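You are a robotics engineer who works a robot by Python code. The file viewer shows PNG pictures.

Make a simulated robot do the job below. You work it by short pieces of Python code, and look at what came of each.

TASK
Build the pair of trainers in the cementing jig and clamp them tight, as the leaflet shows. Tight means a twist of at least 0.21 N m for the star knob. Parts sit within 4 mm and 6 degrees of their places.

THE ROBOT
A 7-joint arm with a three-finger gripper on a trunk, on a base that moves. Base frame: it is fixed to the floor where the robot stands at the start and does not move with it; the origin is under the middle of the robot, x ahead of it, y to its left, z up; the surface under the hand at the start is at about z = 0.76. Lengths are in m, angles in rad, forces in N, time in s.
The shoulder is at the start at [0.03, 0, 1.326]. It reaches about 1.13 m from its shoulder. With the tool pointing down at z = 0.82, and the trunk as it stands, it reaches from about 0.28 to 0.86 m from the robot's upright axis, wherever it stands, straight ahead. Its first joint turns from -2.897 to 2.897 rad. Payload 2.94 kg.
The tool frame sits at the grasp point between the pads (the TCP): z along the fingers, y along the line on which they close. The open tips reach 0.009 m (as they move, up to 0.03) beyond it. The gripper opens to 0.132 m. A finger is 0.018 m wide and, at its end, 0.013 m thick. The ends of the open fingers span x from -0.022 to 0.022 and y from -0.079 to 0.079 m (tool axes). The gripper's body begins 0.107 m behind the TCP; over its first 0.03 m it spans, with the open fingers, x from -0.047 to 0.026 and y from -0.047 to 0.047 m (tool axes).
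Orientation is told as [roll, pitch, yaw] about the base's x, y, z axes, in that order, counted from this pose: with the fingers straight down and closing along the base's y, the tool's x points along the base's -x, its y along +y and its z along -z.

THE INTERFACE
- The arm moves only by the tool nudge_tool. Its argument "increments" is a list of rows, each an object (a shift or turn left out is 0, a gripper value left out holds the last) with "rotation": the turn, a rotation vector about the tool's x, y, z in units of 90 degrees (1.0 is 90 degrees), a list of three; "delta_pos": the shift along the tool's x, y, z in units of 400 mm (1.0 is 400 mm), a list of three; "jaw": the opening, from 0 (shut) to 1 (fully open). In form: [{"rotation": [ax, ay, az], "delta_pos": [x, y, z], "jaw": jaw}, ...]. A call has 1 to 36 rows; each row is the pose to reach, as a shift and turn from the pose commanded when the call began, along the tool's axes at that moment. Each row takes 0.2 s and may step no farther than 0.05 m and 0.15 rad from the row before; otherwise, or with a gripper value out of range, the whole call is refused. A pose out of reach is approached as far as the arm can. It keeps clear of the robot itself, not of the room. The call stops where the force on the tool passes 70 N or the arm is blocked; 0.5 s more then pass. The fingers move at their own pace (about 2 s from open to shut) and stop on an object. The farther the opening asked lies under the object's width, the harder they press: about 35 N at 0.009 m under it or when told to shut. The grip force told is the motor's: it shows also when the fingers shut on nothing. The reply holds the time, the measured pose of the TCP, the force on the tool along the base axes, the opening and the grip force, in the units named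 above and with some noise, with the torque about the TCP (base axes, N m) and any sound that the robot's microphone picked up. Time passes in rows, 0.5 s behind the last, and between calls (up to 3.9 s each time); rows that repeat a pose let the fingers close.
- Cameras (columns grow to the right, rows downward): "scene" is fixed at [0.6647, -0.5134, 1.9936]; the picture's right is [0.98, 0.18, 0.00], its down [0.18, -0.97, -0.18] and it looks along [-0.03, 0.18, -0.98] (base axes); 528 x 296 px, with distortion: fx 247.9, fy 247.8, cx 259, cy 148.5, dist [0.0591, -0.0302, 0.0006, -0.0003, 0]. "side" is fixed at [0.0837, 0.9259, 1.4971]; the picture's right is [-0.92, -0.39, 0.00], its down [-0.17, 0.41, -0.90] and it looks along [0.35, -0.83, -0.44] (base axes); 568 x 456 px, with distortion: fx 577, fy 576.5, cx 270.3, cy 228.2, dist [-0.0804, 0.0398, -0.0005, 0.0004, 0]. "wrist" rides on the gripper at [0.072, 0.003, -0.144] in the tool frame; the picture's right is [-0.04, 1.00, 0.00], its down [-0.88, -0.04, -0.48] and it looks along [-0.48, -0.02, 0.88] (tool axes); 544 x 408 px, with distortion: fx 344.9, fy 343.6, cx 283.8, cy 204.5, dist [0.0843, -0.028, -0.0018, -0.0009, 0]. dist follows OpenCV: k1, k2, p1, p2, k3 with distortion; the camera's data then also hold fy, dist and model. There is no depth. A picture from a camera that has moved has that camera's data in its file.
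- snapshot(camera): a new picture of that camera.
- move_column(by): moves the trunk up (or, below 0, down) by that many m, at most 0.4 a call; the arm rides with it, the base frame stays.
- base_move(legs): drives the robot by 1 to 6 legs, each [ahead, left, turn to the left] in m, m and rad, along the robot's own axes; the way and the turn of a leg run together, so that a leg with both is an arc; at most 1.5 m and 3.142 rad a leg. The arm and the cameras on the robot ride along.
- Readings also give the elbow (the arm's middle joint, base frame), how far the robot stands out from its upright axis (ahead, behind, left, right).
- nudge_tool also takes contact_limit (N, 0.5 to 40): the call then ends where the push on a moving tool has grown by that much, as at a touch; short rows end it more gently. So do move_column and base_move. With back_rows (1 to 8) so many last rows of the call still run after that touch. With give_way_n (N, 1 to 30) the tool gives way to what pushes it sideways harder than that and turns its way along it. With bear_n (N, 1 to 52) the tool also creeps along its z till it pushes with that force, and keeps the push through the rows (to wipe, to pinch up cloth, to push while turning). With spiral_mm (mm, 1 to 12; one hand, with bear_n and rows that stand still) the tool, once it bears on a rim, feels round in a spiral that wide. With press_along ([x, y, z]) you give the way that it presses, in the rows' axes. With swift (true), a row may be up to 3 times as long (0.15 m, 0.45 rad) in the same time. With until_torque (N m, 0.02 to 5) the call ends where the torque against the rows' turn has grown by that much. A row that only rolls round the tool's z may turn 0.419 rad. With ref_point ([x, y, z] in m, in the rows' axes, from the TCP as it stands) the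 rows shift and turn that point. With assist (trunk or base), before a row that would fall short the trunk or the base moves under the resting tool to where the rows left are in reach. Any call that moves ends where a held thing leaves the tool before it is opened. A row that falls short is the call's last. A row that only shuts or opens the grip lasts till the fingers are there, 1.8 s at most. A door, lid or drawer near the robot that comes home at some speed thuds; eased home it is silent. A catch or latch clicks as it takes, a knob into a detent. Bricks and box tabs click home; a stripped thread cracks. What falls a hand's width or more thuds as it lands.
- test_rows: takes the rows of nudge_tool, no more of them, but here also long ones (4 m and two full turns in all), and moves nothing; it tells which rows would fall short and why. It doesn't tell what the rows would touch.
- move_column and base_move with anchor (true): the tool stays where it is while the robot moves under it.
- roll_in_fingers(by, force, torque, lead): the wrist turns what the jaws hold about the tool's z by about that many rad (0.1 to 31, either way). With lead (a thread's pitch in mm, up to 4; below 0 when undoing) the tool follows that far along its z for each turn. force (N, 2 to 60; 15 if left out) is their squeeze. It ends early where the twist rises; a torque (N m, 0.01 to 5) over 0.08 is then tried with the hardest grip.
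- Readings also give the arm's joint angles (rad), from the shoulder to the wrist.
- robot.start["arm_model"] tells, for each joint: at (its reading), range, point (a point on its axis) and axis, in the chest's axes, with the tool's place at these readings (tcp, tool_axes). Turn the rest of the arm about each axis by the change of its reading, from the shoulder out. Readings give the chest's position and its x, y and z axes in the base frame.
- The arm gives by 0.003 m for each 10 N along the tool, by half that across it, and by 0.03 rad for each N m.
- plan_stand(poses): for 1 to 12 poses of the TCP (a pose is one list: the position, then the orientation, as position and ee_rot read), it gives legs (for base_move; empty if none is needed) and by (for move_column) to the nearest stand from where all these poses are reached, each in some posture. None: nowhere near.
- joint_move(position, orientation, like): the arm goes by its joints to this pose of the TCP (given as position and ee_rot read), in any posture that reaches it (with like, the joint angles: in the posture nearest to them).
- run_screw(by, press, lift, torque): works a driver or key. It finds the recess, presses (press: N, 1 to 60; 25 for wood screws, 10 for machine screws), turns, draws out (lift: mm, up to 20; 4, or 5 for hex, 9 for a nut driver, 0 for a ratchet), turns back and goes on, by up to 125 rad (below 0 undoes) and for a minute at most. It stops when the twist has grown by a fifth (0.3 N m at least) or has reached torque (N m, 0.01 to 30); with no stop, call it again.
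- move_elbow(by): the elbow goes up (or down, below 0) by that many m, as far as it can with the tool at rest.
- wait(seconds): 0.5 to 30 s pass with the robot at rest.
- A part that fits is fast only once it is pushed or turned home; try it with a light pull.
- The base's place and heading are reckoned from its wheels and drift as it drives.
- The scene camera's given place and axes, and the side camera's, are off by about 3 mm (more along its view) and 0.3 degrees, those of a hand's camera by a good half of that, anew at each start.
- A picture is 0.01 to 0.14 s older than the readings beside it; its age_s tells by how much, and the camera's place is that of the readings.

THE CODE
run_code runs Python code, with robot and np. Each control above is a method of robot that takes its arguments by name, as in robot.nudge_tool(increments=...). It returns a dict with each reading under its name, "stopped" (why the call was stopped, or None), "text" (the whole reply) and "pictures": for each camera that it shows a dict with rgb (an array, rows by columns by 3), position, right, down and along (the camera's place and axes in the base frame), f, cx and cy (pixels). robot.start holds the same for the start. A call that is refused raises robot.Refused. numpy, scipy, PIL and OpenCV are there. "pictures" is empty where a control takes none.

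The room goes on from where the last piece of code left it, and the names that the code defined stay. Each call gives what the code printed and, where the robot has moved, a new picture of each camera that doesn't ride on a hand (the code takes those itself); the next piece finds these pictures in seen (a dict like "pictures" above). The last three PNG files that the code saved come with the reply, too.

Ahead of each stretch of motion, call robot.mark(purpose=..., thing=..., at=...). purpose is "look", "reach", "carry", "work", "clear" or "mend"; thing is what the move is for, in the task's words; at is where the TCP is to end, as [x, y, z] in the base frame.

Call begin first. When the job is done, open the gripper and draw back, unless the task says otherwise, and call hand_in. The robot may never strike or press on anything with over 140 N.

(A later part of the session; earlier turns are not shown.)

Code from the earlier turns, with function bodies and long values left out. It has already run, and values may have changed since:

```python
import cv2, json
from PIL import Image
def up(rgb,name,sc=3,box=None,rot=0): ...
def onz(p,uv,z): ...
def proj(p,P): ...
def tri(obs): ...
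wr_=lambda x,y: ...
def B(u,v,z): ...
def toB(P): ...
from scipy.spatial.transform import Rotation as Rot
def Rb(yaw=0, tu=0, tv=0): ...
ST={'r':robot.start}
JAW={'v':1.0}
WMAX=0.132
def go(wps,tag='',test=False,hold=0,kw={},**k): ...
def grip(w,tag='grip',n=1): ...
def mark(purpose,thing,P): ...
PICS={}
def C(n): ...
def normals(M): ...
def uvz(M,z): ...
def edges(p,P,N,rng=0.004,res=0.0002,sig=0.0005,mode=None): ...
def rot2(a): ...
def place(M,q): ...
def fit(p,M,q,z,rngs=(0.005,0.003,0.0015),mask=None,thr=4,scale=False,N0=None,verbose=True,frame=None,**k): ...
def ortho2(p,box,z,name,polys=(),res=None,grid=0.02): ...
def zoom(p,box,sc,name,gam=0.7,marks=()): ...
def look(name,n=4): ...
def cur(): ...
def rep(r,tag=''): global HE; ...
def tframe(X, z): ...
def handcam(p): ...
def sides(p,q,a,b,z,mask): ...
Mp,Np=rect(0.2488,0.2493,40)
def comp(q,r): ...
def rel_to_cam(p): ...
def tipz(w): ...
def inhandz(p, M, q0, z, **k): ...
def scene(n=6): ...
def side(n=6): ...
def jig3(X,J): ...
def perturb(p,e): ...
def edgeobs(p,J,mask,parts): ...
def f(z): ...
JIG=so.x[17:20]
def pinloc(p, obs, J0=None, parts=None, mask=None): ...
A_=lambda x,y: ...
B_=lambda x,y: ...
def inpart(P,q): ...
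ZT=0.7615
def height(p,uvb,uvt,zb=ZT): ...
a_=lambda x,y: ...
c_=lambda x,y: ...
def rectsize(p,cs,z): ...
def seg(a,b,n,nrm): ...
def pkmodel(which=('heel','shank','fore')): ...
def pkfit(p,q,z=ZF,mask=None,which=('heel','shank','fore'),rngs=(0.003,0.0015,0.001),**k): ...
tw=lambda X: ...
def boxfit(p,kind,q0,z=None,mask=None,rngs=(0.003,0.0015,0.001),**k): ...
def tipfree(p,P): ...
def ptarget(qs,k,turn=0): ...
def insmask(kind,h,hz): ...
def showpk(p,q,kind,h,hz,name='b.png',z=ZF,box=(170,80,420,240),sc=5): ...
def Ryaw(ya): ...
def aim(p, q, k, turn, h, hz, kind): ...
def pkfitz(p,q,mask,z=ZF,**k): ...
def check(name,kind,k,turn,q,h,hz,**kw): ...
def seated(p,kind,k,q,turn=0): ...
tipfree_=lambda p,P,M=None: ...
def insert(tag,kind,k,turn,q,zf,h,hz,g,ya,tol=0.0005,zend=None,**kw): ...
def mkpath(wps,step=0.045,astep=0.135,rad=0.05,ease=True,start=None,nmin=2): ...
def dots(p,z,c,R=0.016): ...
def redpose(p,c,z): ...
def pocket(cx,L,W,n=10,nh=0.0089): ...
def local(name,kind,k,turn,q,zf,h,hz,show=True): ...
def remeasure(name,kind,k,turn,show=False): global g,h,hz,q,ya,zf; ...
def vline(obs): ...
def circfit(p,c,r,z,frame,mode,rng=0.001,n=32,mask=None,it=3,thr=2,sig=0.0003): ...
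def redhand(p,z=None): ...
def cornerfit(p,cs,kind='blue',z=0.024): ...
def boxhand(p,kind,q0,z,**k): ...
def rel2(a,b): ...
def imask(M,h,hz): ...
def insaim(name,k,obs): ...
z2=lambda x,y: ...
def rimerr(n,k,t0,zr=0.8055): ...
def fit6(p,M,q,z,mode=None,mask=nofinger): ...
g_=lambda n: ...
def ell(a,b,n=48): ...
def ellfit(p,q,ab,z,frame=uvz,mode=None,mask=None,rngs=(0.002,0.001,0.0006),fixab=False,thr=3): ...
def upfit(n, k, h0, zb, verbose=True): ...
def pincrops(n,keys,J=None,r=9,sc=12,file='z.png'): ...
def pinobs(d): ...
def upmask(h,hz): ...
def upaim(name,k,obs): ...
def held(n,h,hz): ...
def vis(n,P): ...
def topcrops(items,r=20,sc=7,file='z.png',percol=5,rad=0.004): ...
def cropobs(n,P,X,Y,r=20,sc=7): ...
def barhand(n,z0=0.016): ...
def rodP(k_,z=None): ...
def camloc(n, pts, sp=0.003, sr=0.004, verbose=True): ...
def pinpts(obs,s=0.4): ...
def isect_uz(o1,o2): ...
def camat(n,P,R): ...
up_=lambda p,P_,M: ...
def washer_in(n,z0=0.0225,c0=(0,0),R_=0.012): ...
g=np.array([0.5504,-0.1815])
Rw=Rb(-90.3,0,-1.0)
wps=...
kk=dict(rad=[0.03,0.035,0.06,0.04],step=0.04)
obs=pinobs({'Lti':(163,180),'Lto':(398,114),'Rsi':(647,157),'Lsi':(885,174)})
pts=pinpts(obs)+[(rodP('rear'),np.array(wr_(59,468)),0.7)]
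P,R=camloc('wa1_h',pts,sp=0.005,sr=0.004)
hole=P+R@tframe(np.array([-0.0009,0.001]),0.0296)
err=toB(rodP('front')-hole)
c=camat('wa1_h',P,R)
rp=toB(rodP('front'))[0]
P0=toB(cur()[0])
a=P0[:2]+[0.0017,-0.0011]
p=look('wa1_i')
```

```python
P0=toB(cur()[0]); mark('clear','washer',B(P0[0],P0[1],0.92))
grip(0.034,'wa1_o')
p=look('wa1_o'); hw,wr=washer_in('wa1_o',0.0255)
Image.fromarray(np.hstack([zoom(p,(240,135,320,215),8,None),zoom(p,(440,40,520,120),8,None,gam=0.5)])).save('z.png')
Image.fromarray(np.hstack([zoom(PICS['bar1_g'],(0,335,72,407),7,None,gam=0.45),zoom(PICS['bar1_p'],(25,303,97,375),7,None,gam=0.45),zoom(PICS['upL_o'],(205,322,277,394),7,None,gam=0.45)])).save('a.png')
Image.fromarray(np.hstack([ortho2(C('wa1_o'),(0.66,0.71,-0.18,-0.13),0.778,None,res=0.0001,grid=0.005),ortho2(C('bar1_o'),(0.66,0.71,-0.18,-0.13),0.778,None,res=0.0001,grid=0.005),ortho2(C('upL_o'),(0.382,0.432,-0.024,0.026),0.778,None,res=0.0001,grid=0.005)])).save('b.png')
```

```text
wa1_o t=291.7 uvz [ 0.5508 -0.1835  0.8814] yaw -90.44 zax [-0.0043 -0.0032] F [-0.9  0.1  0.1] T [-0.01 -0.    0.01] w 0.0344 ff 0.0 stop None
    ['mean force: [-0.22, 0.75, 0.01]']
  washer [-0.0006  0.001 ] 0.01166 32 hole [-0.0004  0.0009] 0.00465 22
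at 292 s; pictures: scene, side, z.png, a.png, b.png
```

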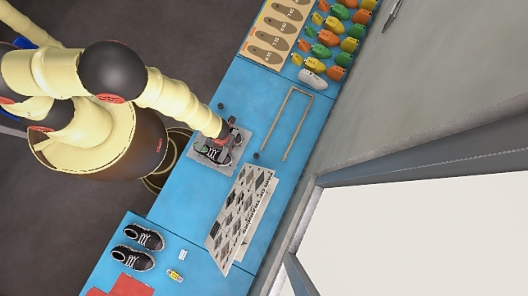

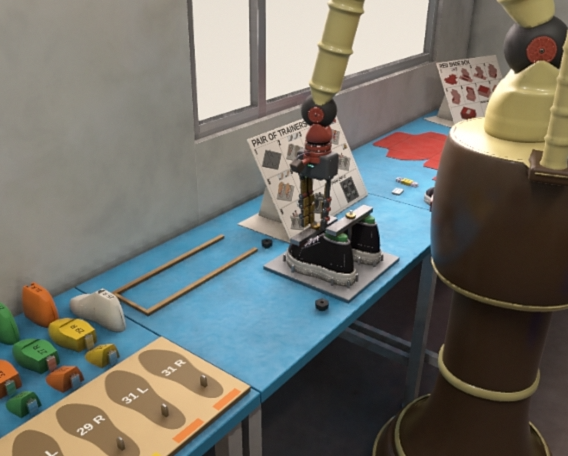

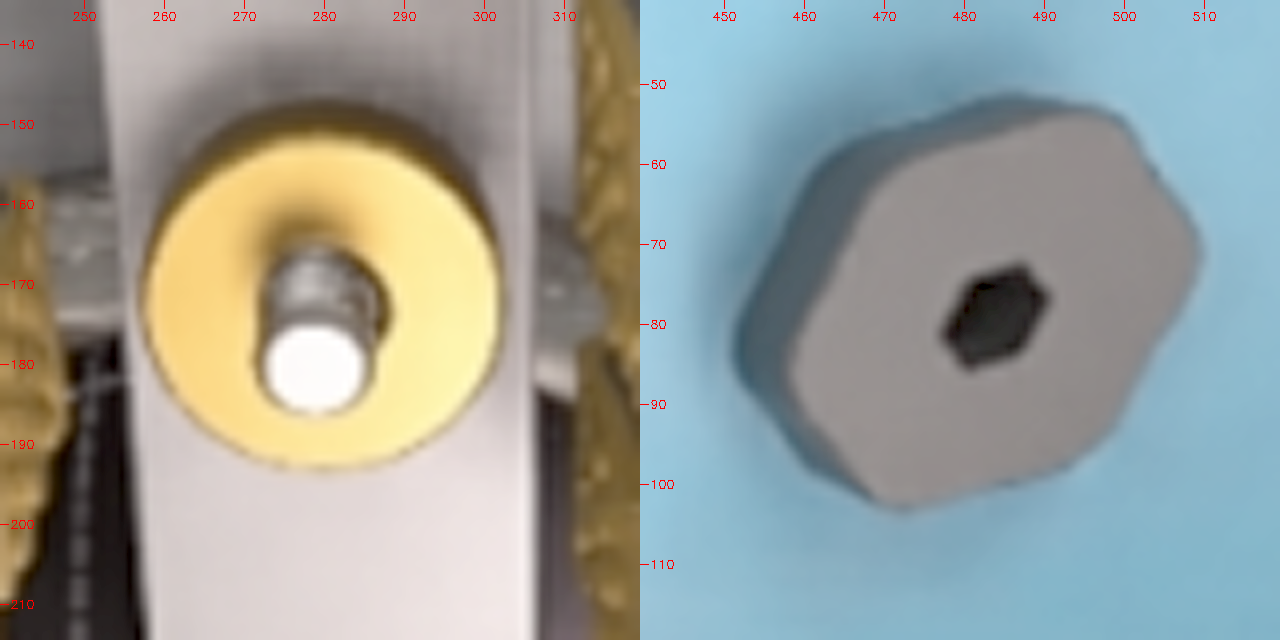

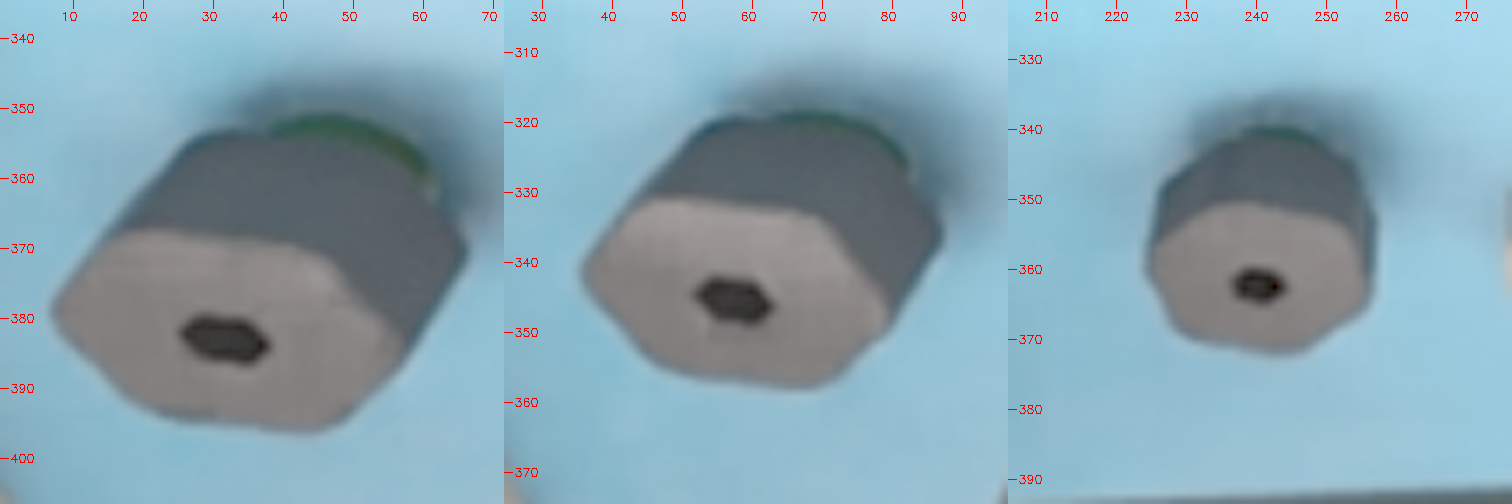

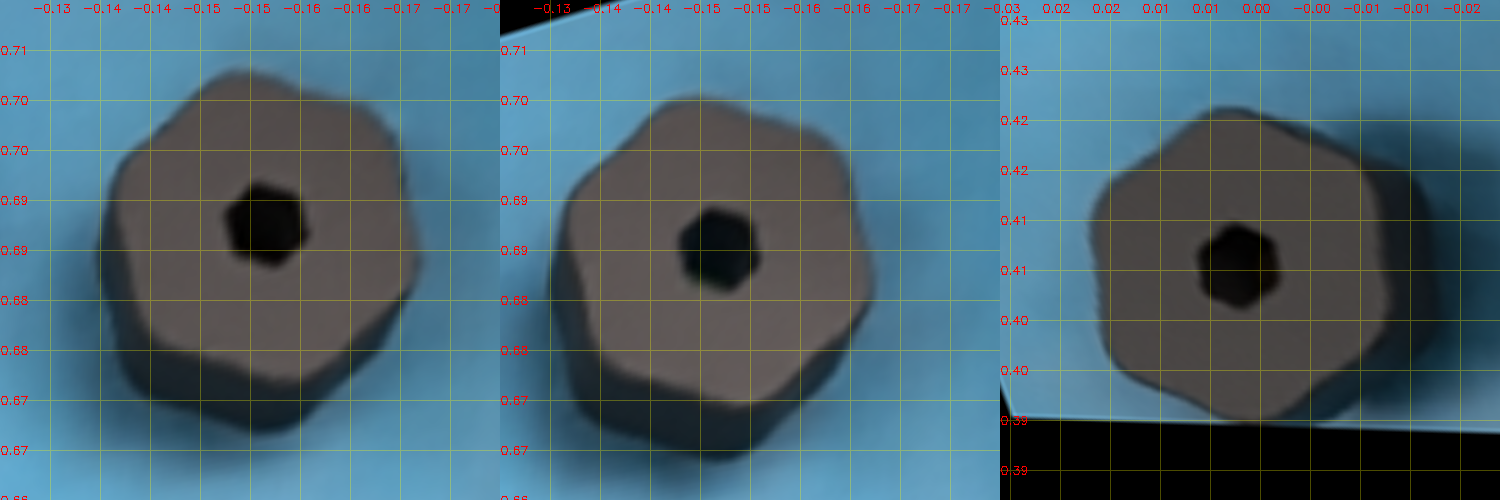

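```python
X,e=tri([(C('bar1_g'),(31.5,383)),(C('bar1_p'),(57.5,345.5)),(C('upL_o'),(240.3,362.3)),(C('bar1_o'),wr_(991,171)),(C('bar1_i2'),wr_(989,174)),(C('bar1_h'),wr_(946,159)),(C('upR_o'),wr_(757,726)),(C('upL_h'),wr_(487,693))]); print(toB(X),e)
ZK=toB(X)[2]
def knobM(r0=0.0148,a=0.0009,n=72):
    t=np.linspace(0,2*np.pi,n,endpoint=False); r=r0+a*np.cos(6*t); return np.c_[r*np.cos(t),r*np.sin(t)]
for n,q0 in(('bar1_o',[0.685,-0.152,10]),('wa1_o',[0.6875,-0.1567,10]),('upL_o',[0.4055,0.002,5])):
    c=C(n); c0=toB(onz(c,proj(c,B(q0[0],q0[1],0.778)),ZK))[:2]
    q=fit(c,knobM(),np.r_[c0,q0[2]],ZK,scale=True,rngs=(0.001,0.0007),sig=0.0003,res=0.0001)
    if n=='bar1_o':
        M=knobM(); Xp=place(M,q); N=normals(M)@rot2(q[2]).T; d,b=edges(c,uvz(Xp,ZK),uvz(N,0),rng=0.001,sig=0.0003,res=0.0001); print((np.linalg.norm(Xp+N*d[:,None]-q[:2],axis=1)*1000).round(1).reshape(6,12))
print(height(C('bar1_g'),(66,371),(56.5,385),ZT))
ims=[]
for n in('bar1_g','bar1_p'):
    c=C(n); c0=toB(onz(c,{'bar1_g':(31.5,383),'bar1_p':(57.5,345.5)}[n],ZK))[:2]; mk=np.r_[proj(c,uvz(place(knobM(),np.r_[c0,10]),ZK)),proj(c,uvz(place(knobM(),np.r_[c0,10]),ZT+0.005)),proj(c,uvz(ell(0.01,0.01)+c0,ZT))]
    ims.append(zoom(PICS[n],{'bar1_g':(0,335,72,407),'bar1_p':(25,303,97,375)}[n],10,None,gam=0.45,marks=mk))
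Image.fromarray(np.hstack(ims)).save('a.png')
```

```text
[ 0.6845 -0.1534  0.7793] [1.3, 1.1, 0.9, 1.9, 1.6, 1.5, 0.2, 1.7]
  fit [ 0.6844 -0.1516 13.2865  0.0001] n 72 inl 72 rms 0.18
[[15.5 15.6 15.4 15.  14.6 14.3 14.3 14.3 14.6 15.  15.5 15.9]
 [16.1 16.1 15.9 14.7 14.3 14.  14.  14.1 14.3 14.8 15.3 15.5]
 [15.7 15.6 15.3 15.  14.5 14.4 14.3 14.4 14.6 14.9 15.2 15.6]
 [15.6 15.4 15.1 14.7 14.3 14.1 14.  14.2 14.5 14.8 15.9 16.1]
 [16.2 15.9 15.4 15.2 14.7 14.3 14.3 14.4 14.6 15.  15.3 15.5]
 [15.4 15.4 15.2 14.6 14.3 14.1 14.  14.  14.3 14.8 15.1 15.4]]
  fit [ 0.6868 -0.1564 12.6381  0.0002] n 72 inl 72 rms 0.17
  fit [0.4052 0.0017 6.1263 0.0001] n 68 inl 68 rms 0.17
0.011109687388953016
at 292 s; pictures: a.png
```

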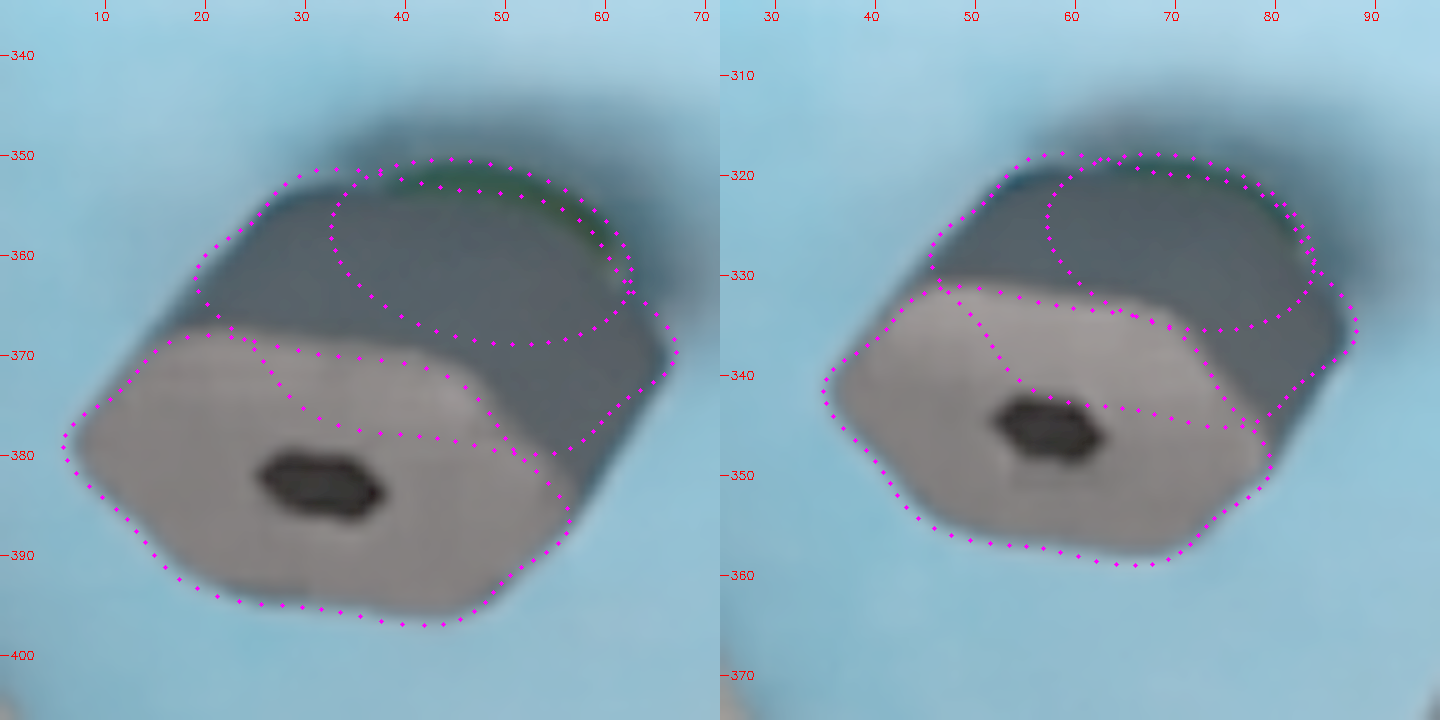

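```python
ZK=0.7795; MK=knobM(0.01485,0.00075)
qk=np.array([0.6865,-0.156,13.0]); P0=toB(cur()[0])
wps=[(B(P0[0],P0[1],0.925),Rb(-80),0.034),(B(0.675,-0.15,0.915),Rb(-5),0.038),(B(qk[0],qk[1],0.87),Rb(qk[2]),0.039),(B(qk[0],qk[1],0.824),Rb(qk[2]),0.039)]
kk=dict(rad=[0.018,0.03,0.02],step=0.035)
go(wps,test=True,**kk)
mark('reach','star knob',B(qk[0],qk[1],0.794))
go(wps,'kn2_p',**kk)
p=look('kn2_p'); up((255*(p['rgb']/255.)**0.7).astype(np.uint8),'w.png',2)
q=fit(C('kn2_p'),MK,qk,ZK,scale=True,rngs=(0.003,0.0015,0.0007),sig=0.0003,res=0.0001,mode=(-0.3,1,1))
```

```text
19 every row is in reach
kn2_p t=295.7 uvz [ 0.6862 -0.156   0.8266] yaw 12.90 zax [ 0.0046 -0.0002] F [-0.3 -0.4 -0.8] T [-0.01  0.03  0.02] w 0.0386 ff 0.0 stop None
  fit [ 0.6828 -0.1564 12.8576  0.0015] n 67 inl 67 rms 0.28
at 296 s; pictures: scene, side, w.png
```

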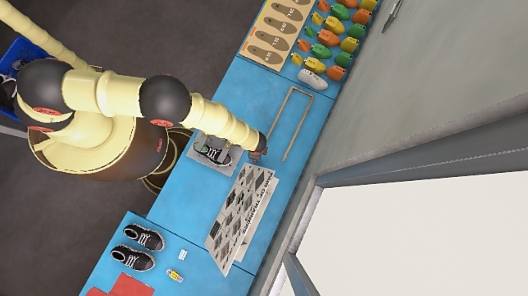

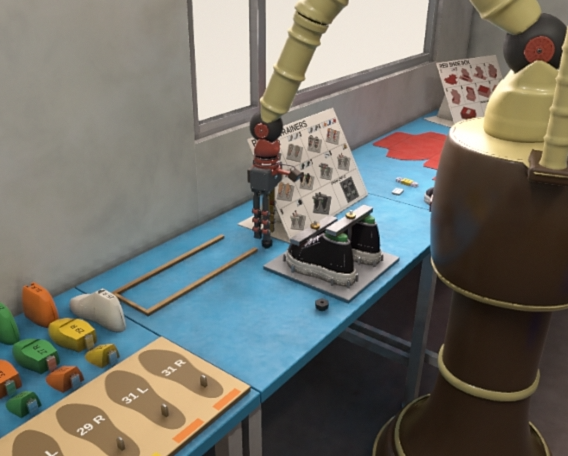

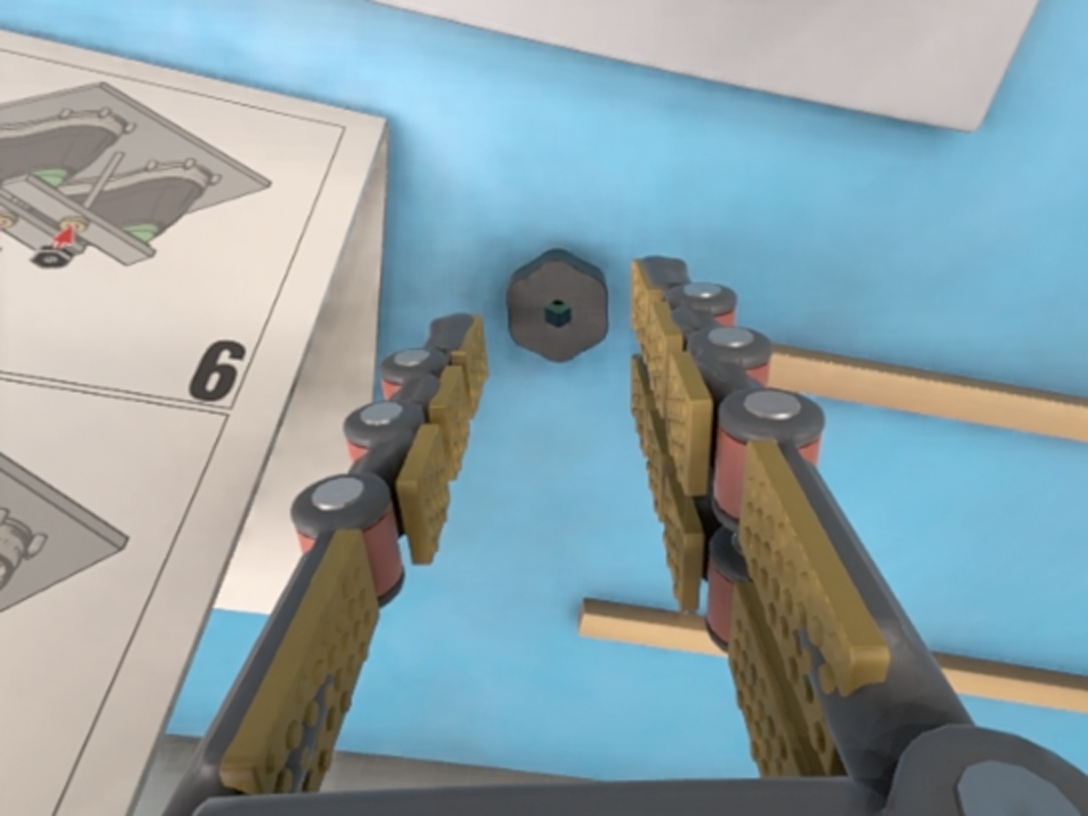

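```python
c=C('kn2_p'); c0=toB(onz(c,wr_(558,313),ZK))[:2]; print(c0)
far=lambda p,P,M:(M[:,0]>-0.003)
q=fit(c,MK,np.r_[c0,12.9],ZK,scale=True,rngs=(0.0015,0.0007),sig=0.0003,res=0.0001,mode=(-0.3,1,1),mask=far)
def knob_in(n,z,q0=(0,0,0),verbose=True):
    p=handcam(PICS[n]); m=lambda p,P,M:(M[:,0]>-0.003)&((abs(M[:,1])<0.0125)|(p['w']>0.034))
    q=fit(p,MK,q0,z,frame=tframe,rngs=(0.002,0.001,0.0007),sig=0.0003,res=0.0001,mask=m,mode=(1,1,1),verbose=verbose,thr=2); return q
go([(B(q[0],q[1],0.7942),Rb(q[2]),0.038)],'kn2_d',step=0.015,hold=1)
p=look('kn2_d'); zk=toB(cur()[0])[2]-ZK; hk=knob_in('kn2_d',zk)
zoom(p,(225,130,335,230),9,'z.png',gam=0.5,marks=proj(handcam(p),tframe(place(MK,hk),zk)))
```

```text
[ 0.6844 -0.1563]
  fit [ 0.6843 -0.1565 12.2111  0.0004] n 41 inl 41 rms 0.05
kn2_d t=296.9 uvz [ 0.6864 -0.1553  0.7989] yaw 12.56 zax [0.0079 0.0082] F [-4.  -0.4 14.1] T [ 0.46 -0.06  0.08] w 0.0386 ff 0.5 stop None
  fit [-0.0015 -0.0009  0.5451] n 37 inl 37 rms 0.26
at 297 s; pictures: scene, side, z.png
```

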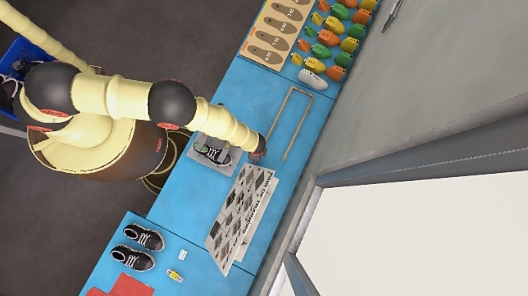

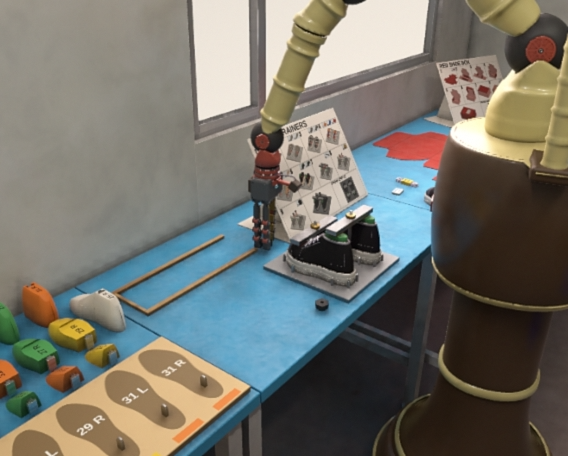

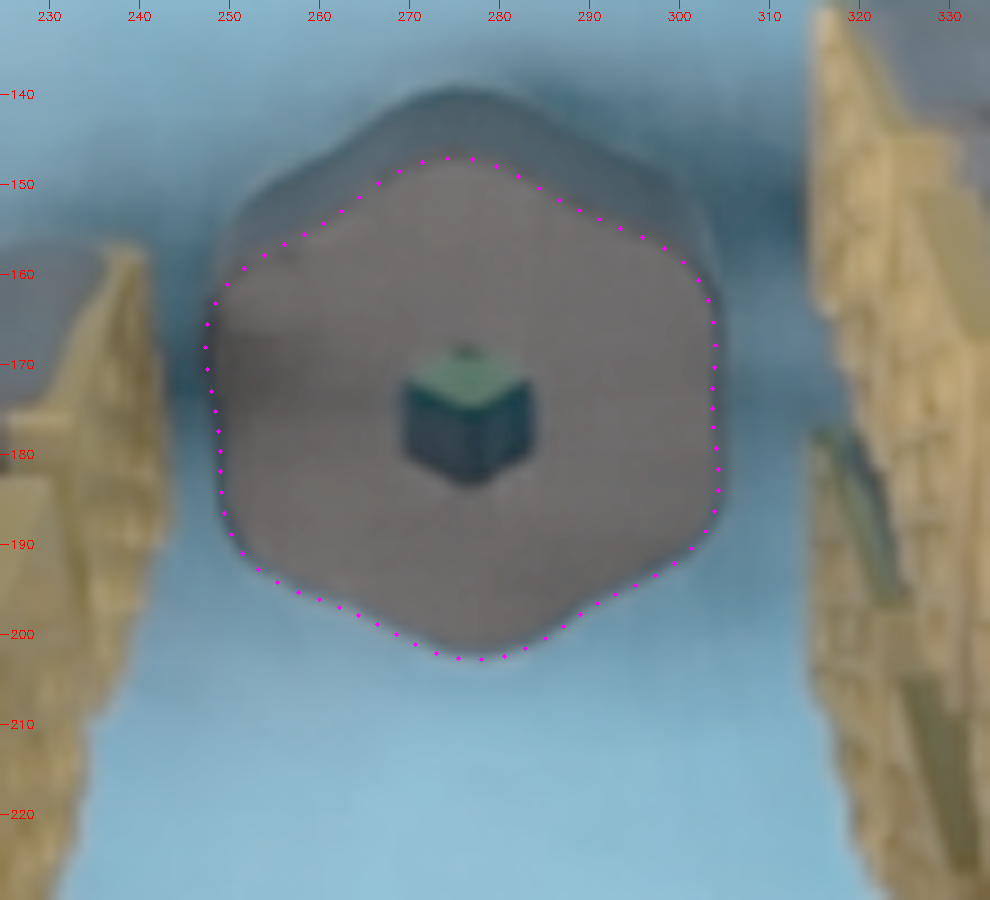

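```python
up((255*(PICS['kn2_d']['rgb']/255.)**0.7).astype(np.uint8),'w.png',2)
Image.fromarray(np.hstack([ortho2(C(n),(0.65,0.74,-0.19,-0.08),0.7715,None,res=0.0002,grid=0.01) for n in('kn2_p','kn2_d','wa1_o')])).save('a.png')
```

```text
at 297 s; pictures: w.png, a.png
```

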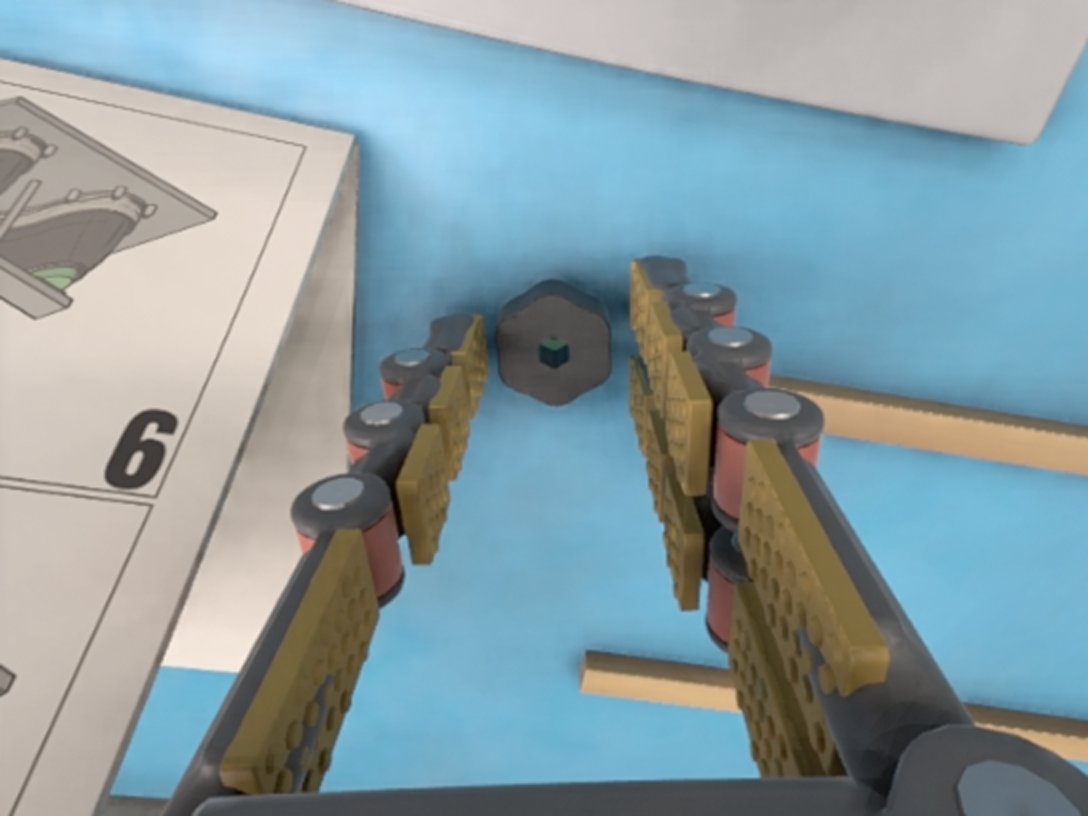

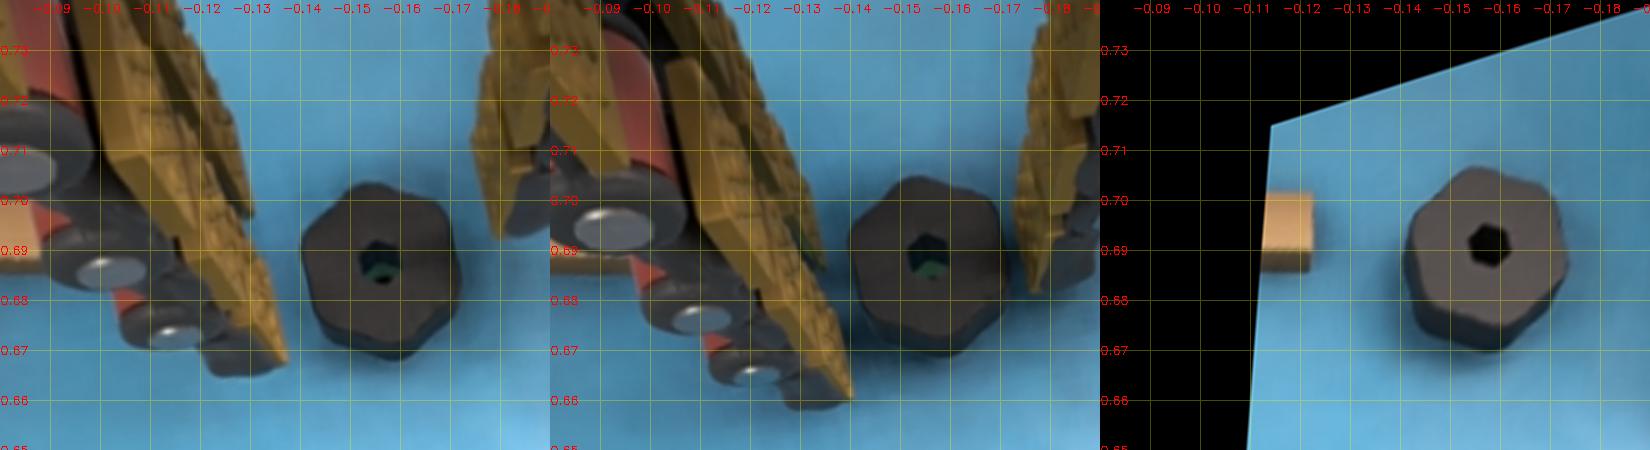

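```python
mark('mend','star knob',B(0.6843,-0.1565,0.80))
j1=0.034/WMAX; j=0.016/WMAX; up_=[0,0,-0.0058/0.4]
r=robot.nudge_tool(increments=[{'delta_pos':up_,'jaw':j1},{'delta_pos':up_,'jaw':j1},{'delta_pos':up_,'jaw':j}]); JAW['v']=j; rep(r,'kn2_g')
p=look('kn2_g'); zk=toB(cur()[0])[2]-ZK; hk=knob_in('kn2_g',zk)
zoom(p,(225,130,335,230),9,'z.png',gam=0.5,marks=proj(handcam(p),tframe(place(MK,hk),zk)))
```

```text
kn2_g t=298.6 uvz [ 0.6855 -0.1558  0.798 ] yaw 12.12 zax [-0.0027  0.0006] F [ 0.8 -1.2  0. ] T [-0.03 -0.02 -0.04] w 0.0303 ff 30.4 stop None
    ['mean force: [-0.23, -0.21, 1.29]']
  fit [-0.0004  0.0008 -0.0891] n 21 inl 21 rms 0.06
at 299 s; pictures: scene, side, z.png
```

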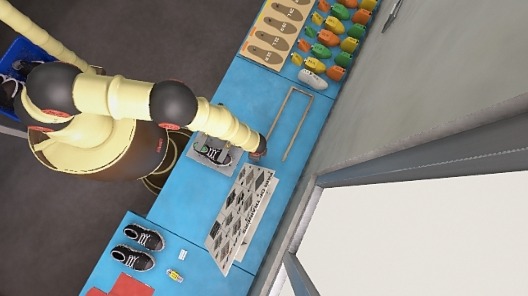

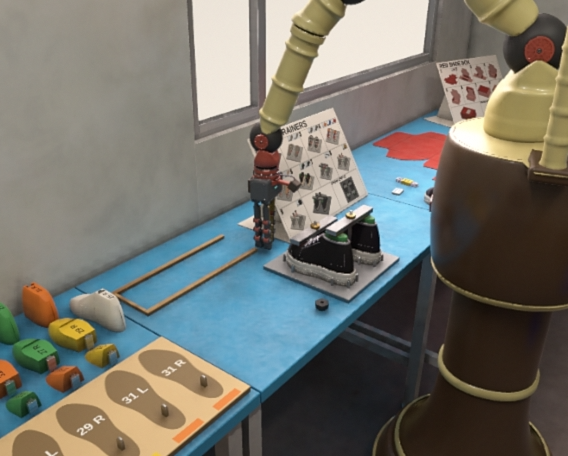

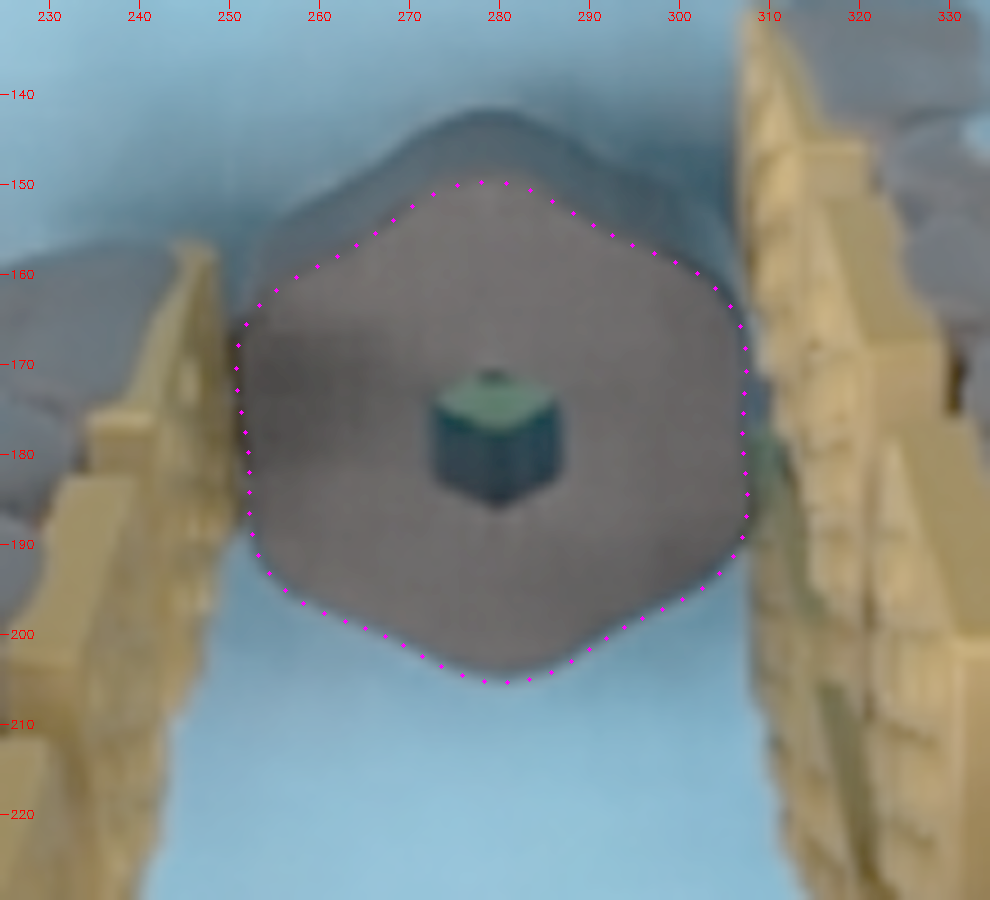

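```python
zk=0.019; P0=toB(cur()[0]); g=np.array([0.552,-0.1818])
wps=[(B(P0[0],P0[1],0.86),None,None),(B(0.63,-0.165,0.94),Rb(45),None),(B(g[0],g[1],0.94),Rb(89.6),None),(B(g[0],g[1],0.910),Rb(89.6),None)]
kk=dict(rad=[0.03,0.04,0.018],step=0.035)
mark('carry','star knob',B(g[0],g[1],0.903))
go(wps,'kn2_h',hold=1,**kk)
p=look('kn2_h'); up((255*(p['rgb']/255.)**0.7).astype(np.uint8),'w.png',2); hk=knob_in('kn2_h',zk,hk)
pincrops('kn2_h',['Rti','Rto','Rsi','Lsi'],file='a.png',r=12,sc=10)
zoom(p,(235,125,325,215),10,'z.png',gam=0.5); print(ST['r']["joints allow a turn about the tool's z of"])
```

```text
kn2_h t=302.3 uvz [ 0.5516 -0.1829  0.9119] yaw 89.70 zax [ 0.003  -0.0012] F [ 0.8 -0.5 -0.1] T [-0.01 -0.04 -0.02] w 0.0303 ff 35.2 stop None
  fit [-0.0001  0.0008 -0.2079] n 20 inl 20 rms 0.10
[4.189, -1.745]
at 302 s; pictures: scene, side, w.png, a.png, z.png
```

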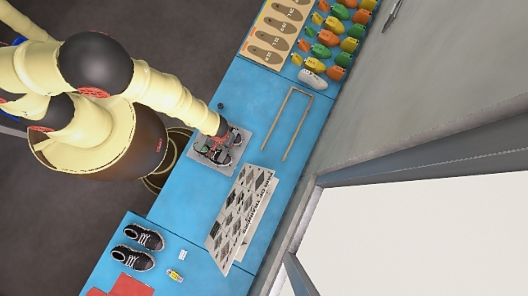

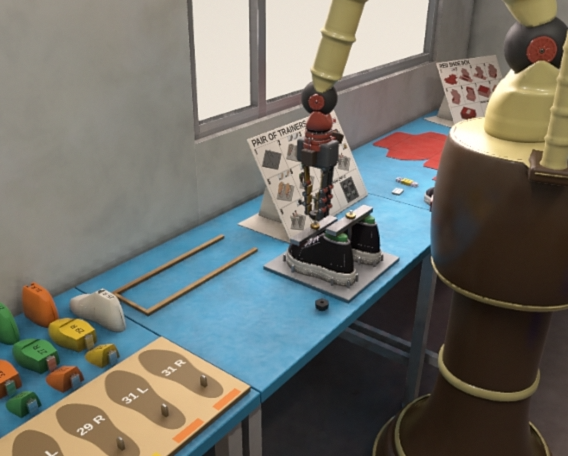

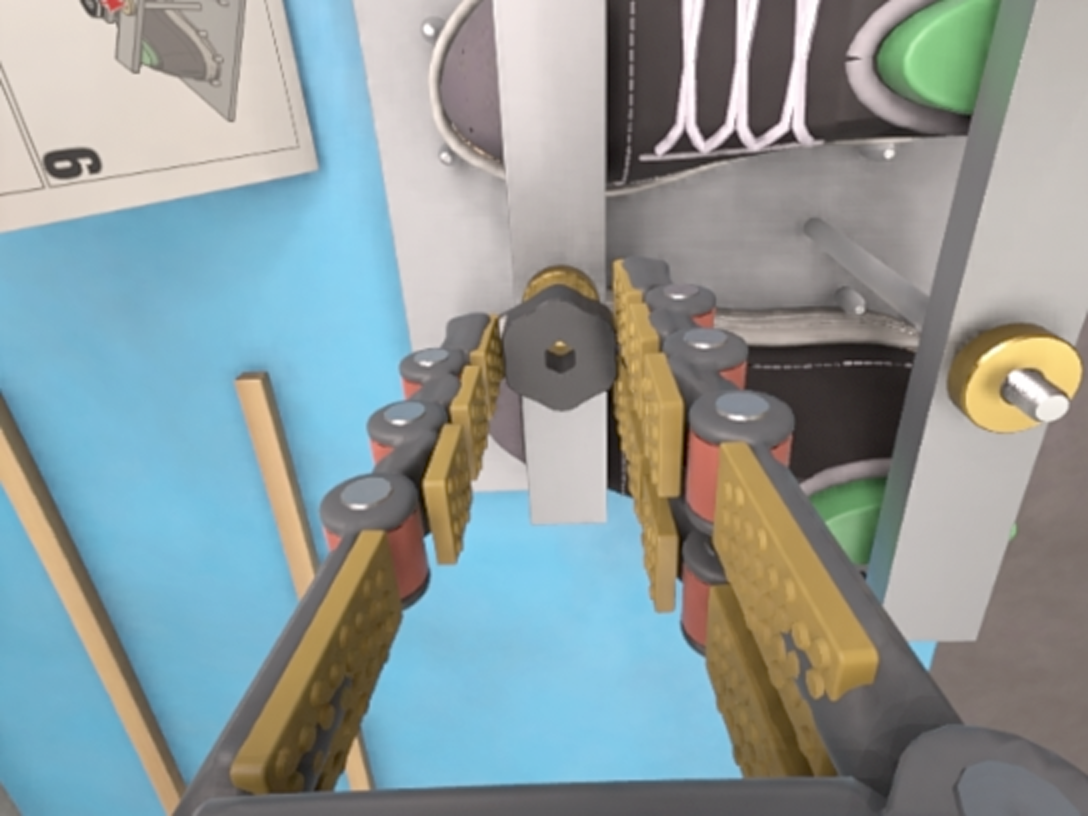

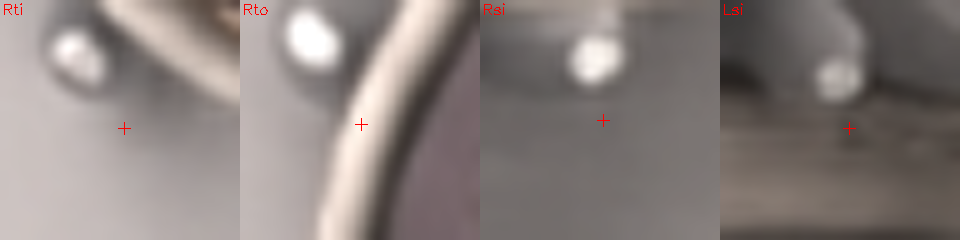

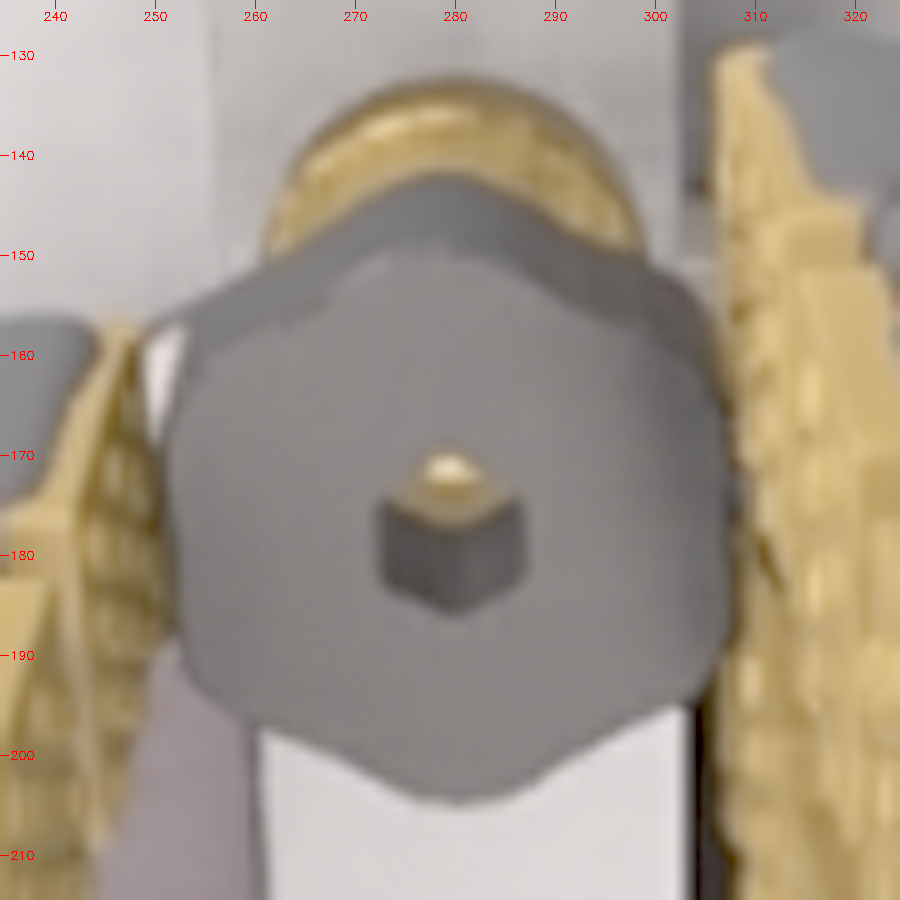

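```python
obs=pinobs({'Rti':(78,58),'Rto':(313,40),'Rsi':(596,60),'Lsi':(839,79)})
topcrops([('kn2_h',toB(rodP('rear'))[0])],percol=1,file='b.png',r=24,sc=10,rad=0.003)
pts=pinpts(obs)+[(rodP('rear'),np.array(wr_(1051,407)),0.6)]
P,R=camloc('kn2_h',pts,sp=0.005,sr=0.004)
hole=P+R@tframe(np.array([-0.0002,0.0008]),zk+0.018); err=toB(rodP('front')-hole); print(toB(hole),err*1000, Rot.from_matrix(R@Rb().T).as_euler('zxy',degrees=True))
c=camat('kn2_h',P,R); rp=toB(rodP('front'))[0]
# washer's visible arc (its bottom edge on the bar)
a_=np.radians(np.linspace(-90-60,-90+60,25)); Mw=0.0117*np.c_[np.cos(a_),np.sin(a_)]; Nw=Mw/0.0117
d,b=edges(c,uvz(Mw+rp[:2],0.8495),uvz(Nw,0),rng=0.002,mode=(0,0,1),sig=0.0003,res=0.0001); print(np.linalg.lstsq(Nw,d,rcond=None)[0]*1000,(d*1000).round(1))
im=cv2.resize(PICS['kn2_h']['rgb'],None,fx=2.5,fy=2.5,interpolation=cv2.INTER_CUBIC)
for X,z in [(place(Mp,JIG),0.772),(Mw+rp[:2],0.8495),(ell(0.003,0.003,12)+toB(rodP('rear'))[0][:2],0.9268),(ell(0.0117,0.0117)+toB(rodP('rear'))[0][:2],0.9138)]:
    for a in proj(c,uvz(X,z)): cv2.circle(im,(int((a[0]+0.5)*2.5),int((a[1]+0.5)*2.5)),1,(255,0,255),-1)
Image.fromarray(im).save('z.png')
```

```text
shift mm [-2.02  5.18 -1.96] rot [-0.0023  0.0016  0.0011] res [ 0.7  0.7 -0.1 -0.5 -0.4 -1.2 -0.   0.7 -0.2  0.4] sd mm [0.28 0.34 0.32]
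[ 0.5488 -0.1781  0.873 ] [[ 0.0693 -0.4842 -4.9783]] [89.7607 -0.2137 -0.025 ]
[ 0.0141 -0.0623] [ 0.   0.1  0.1 -0.   0.1  0.1  0.   0.   0.1  0.1  0.   0.1  0.1 -0.1 -0.   0.2  0.1 -0.  -0.1 -0.   0.1  0.1  0.2  0.2  0. ]
at 302 s; pictures: b.png, z.png
```

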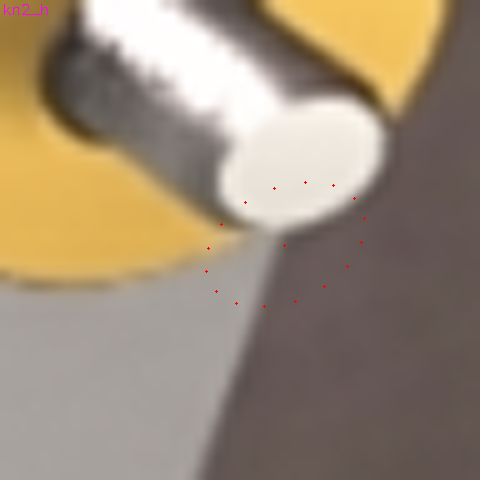

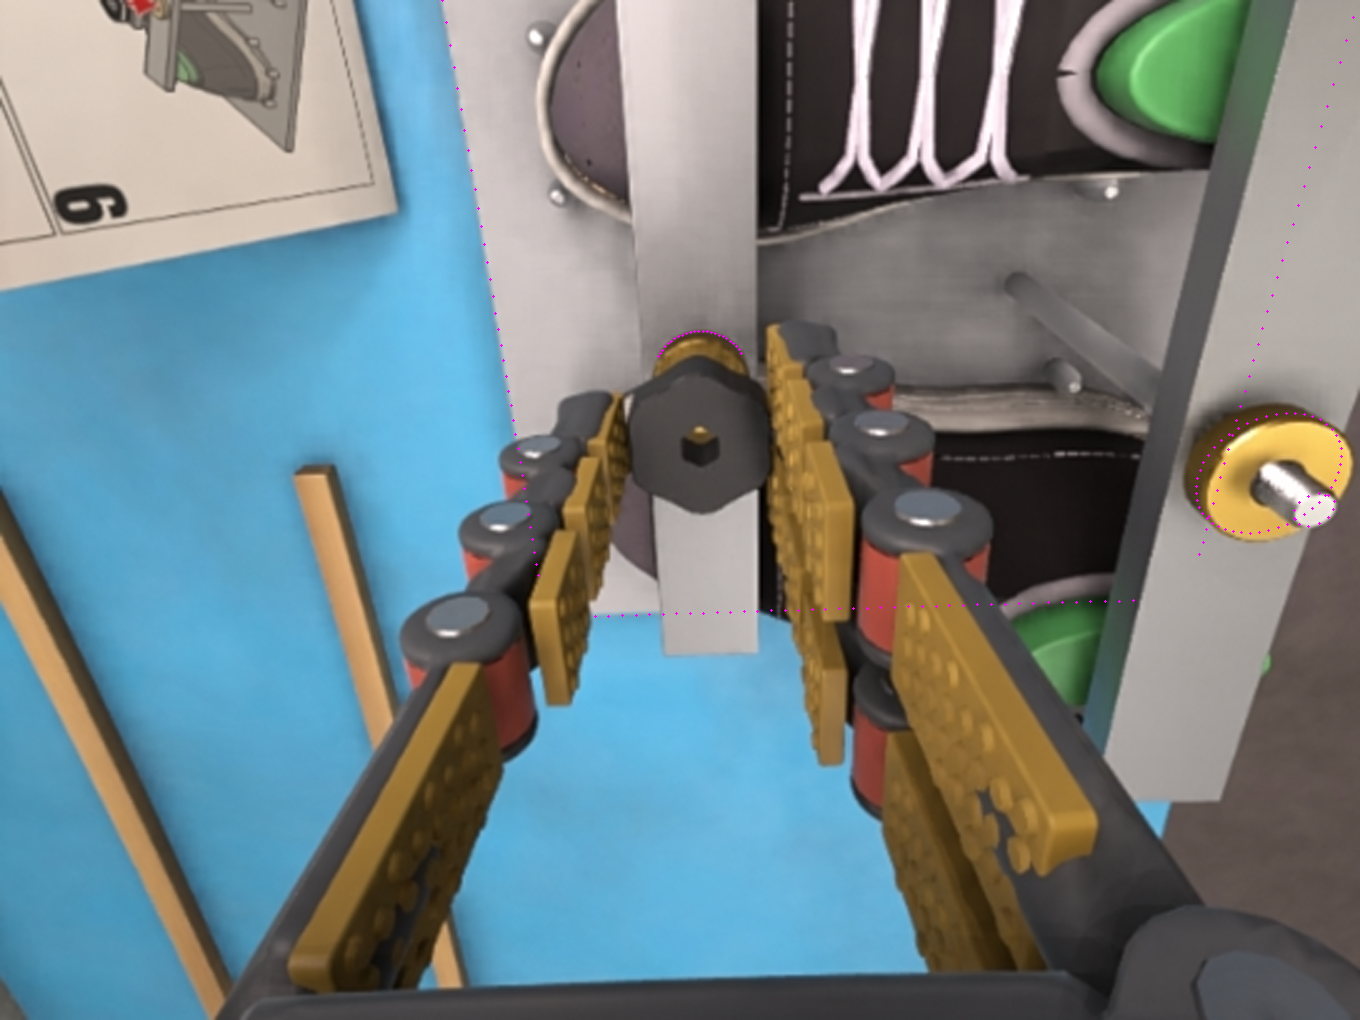

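```python
P0=toB(cur()[0]); a=P0[:2]+[-0.0003,-0.0004]
go([(B(a[0],a[1],P0[2]-0.002),None,None),(B(a[0],a[1],P0[2]-0.018),None,None)],'kn2_i',step=0.002,ease=False,rad=0.0005,kw=dict(contact_limit=5))
p=look('kn2_i'); up((255*(p['rgb']/255.)**0.7).astype(np.uint8),'w.png',2); hk2=knob_in('kn2_i',zk,hk)
zoom(p,(235,125,325,215),10,'z.png',gam=0.5)
D=side(8); zoom(D,(290,195,370,255),12,'d.png',gam=0.6)
```

```text
kn2_i t=304.2 uvz [ 0.5515 -0.1822  0.9019] yaw 89.78 zax [0.0018 0.0004] F [ 1.6  2.8 -1.1] T [ 0.02 -0.    0.02] w 0.0303 ff 34.9 stop stopped in row 7: the force on the tool changed by as much as was asked; the commanded pose now lies on the row's line, as far along as the tool got
    ["stopped in row 7: the force on the tool changed by as much as was asked; the commanded pose now lies on the row's line, as far along as the tool got"]
  fit [-0.0001  0.0008 -0.413 ] n 20 inl 20 rms 0.08
at 304 s; pictures: scene, side, w.png, z.png, d.png
```

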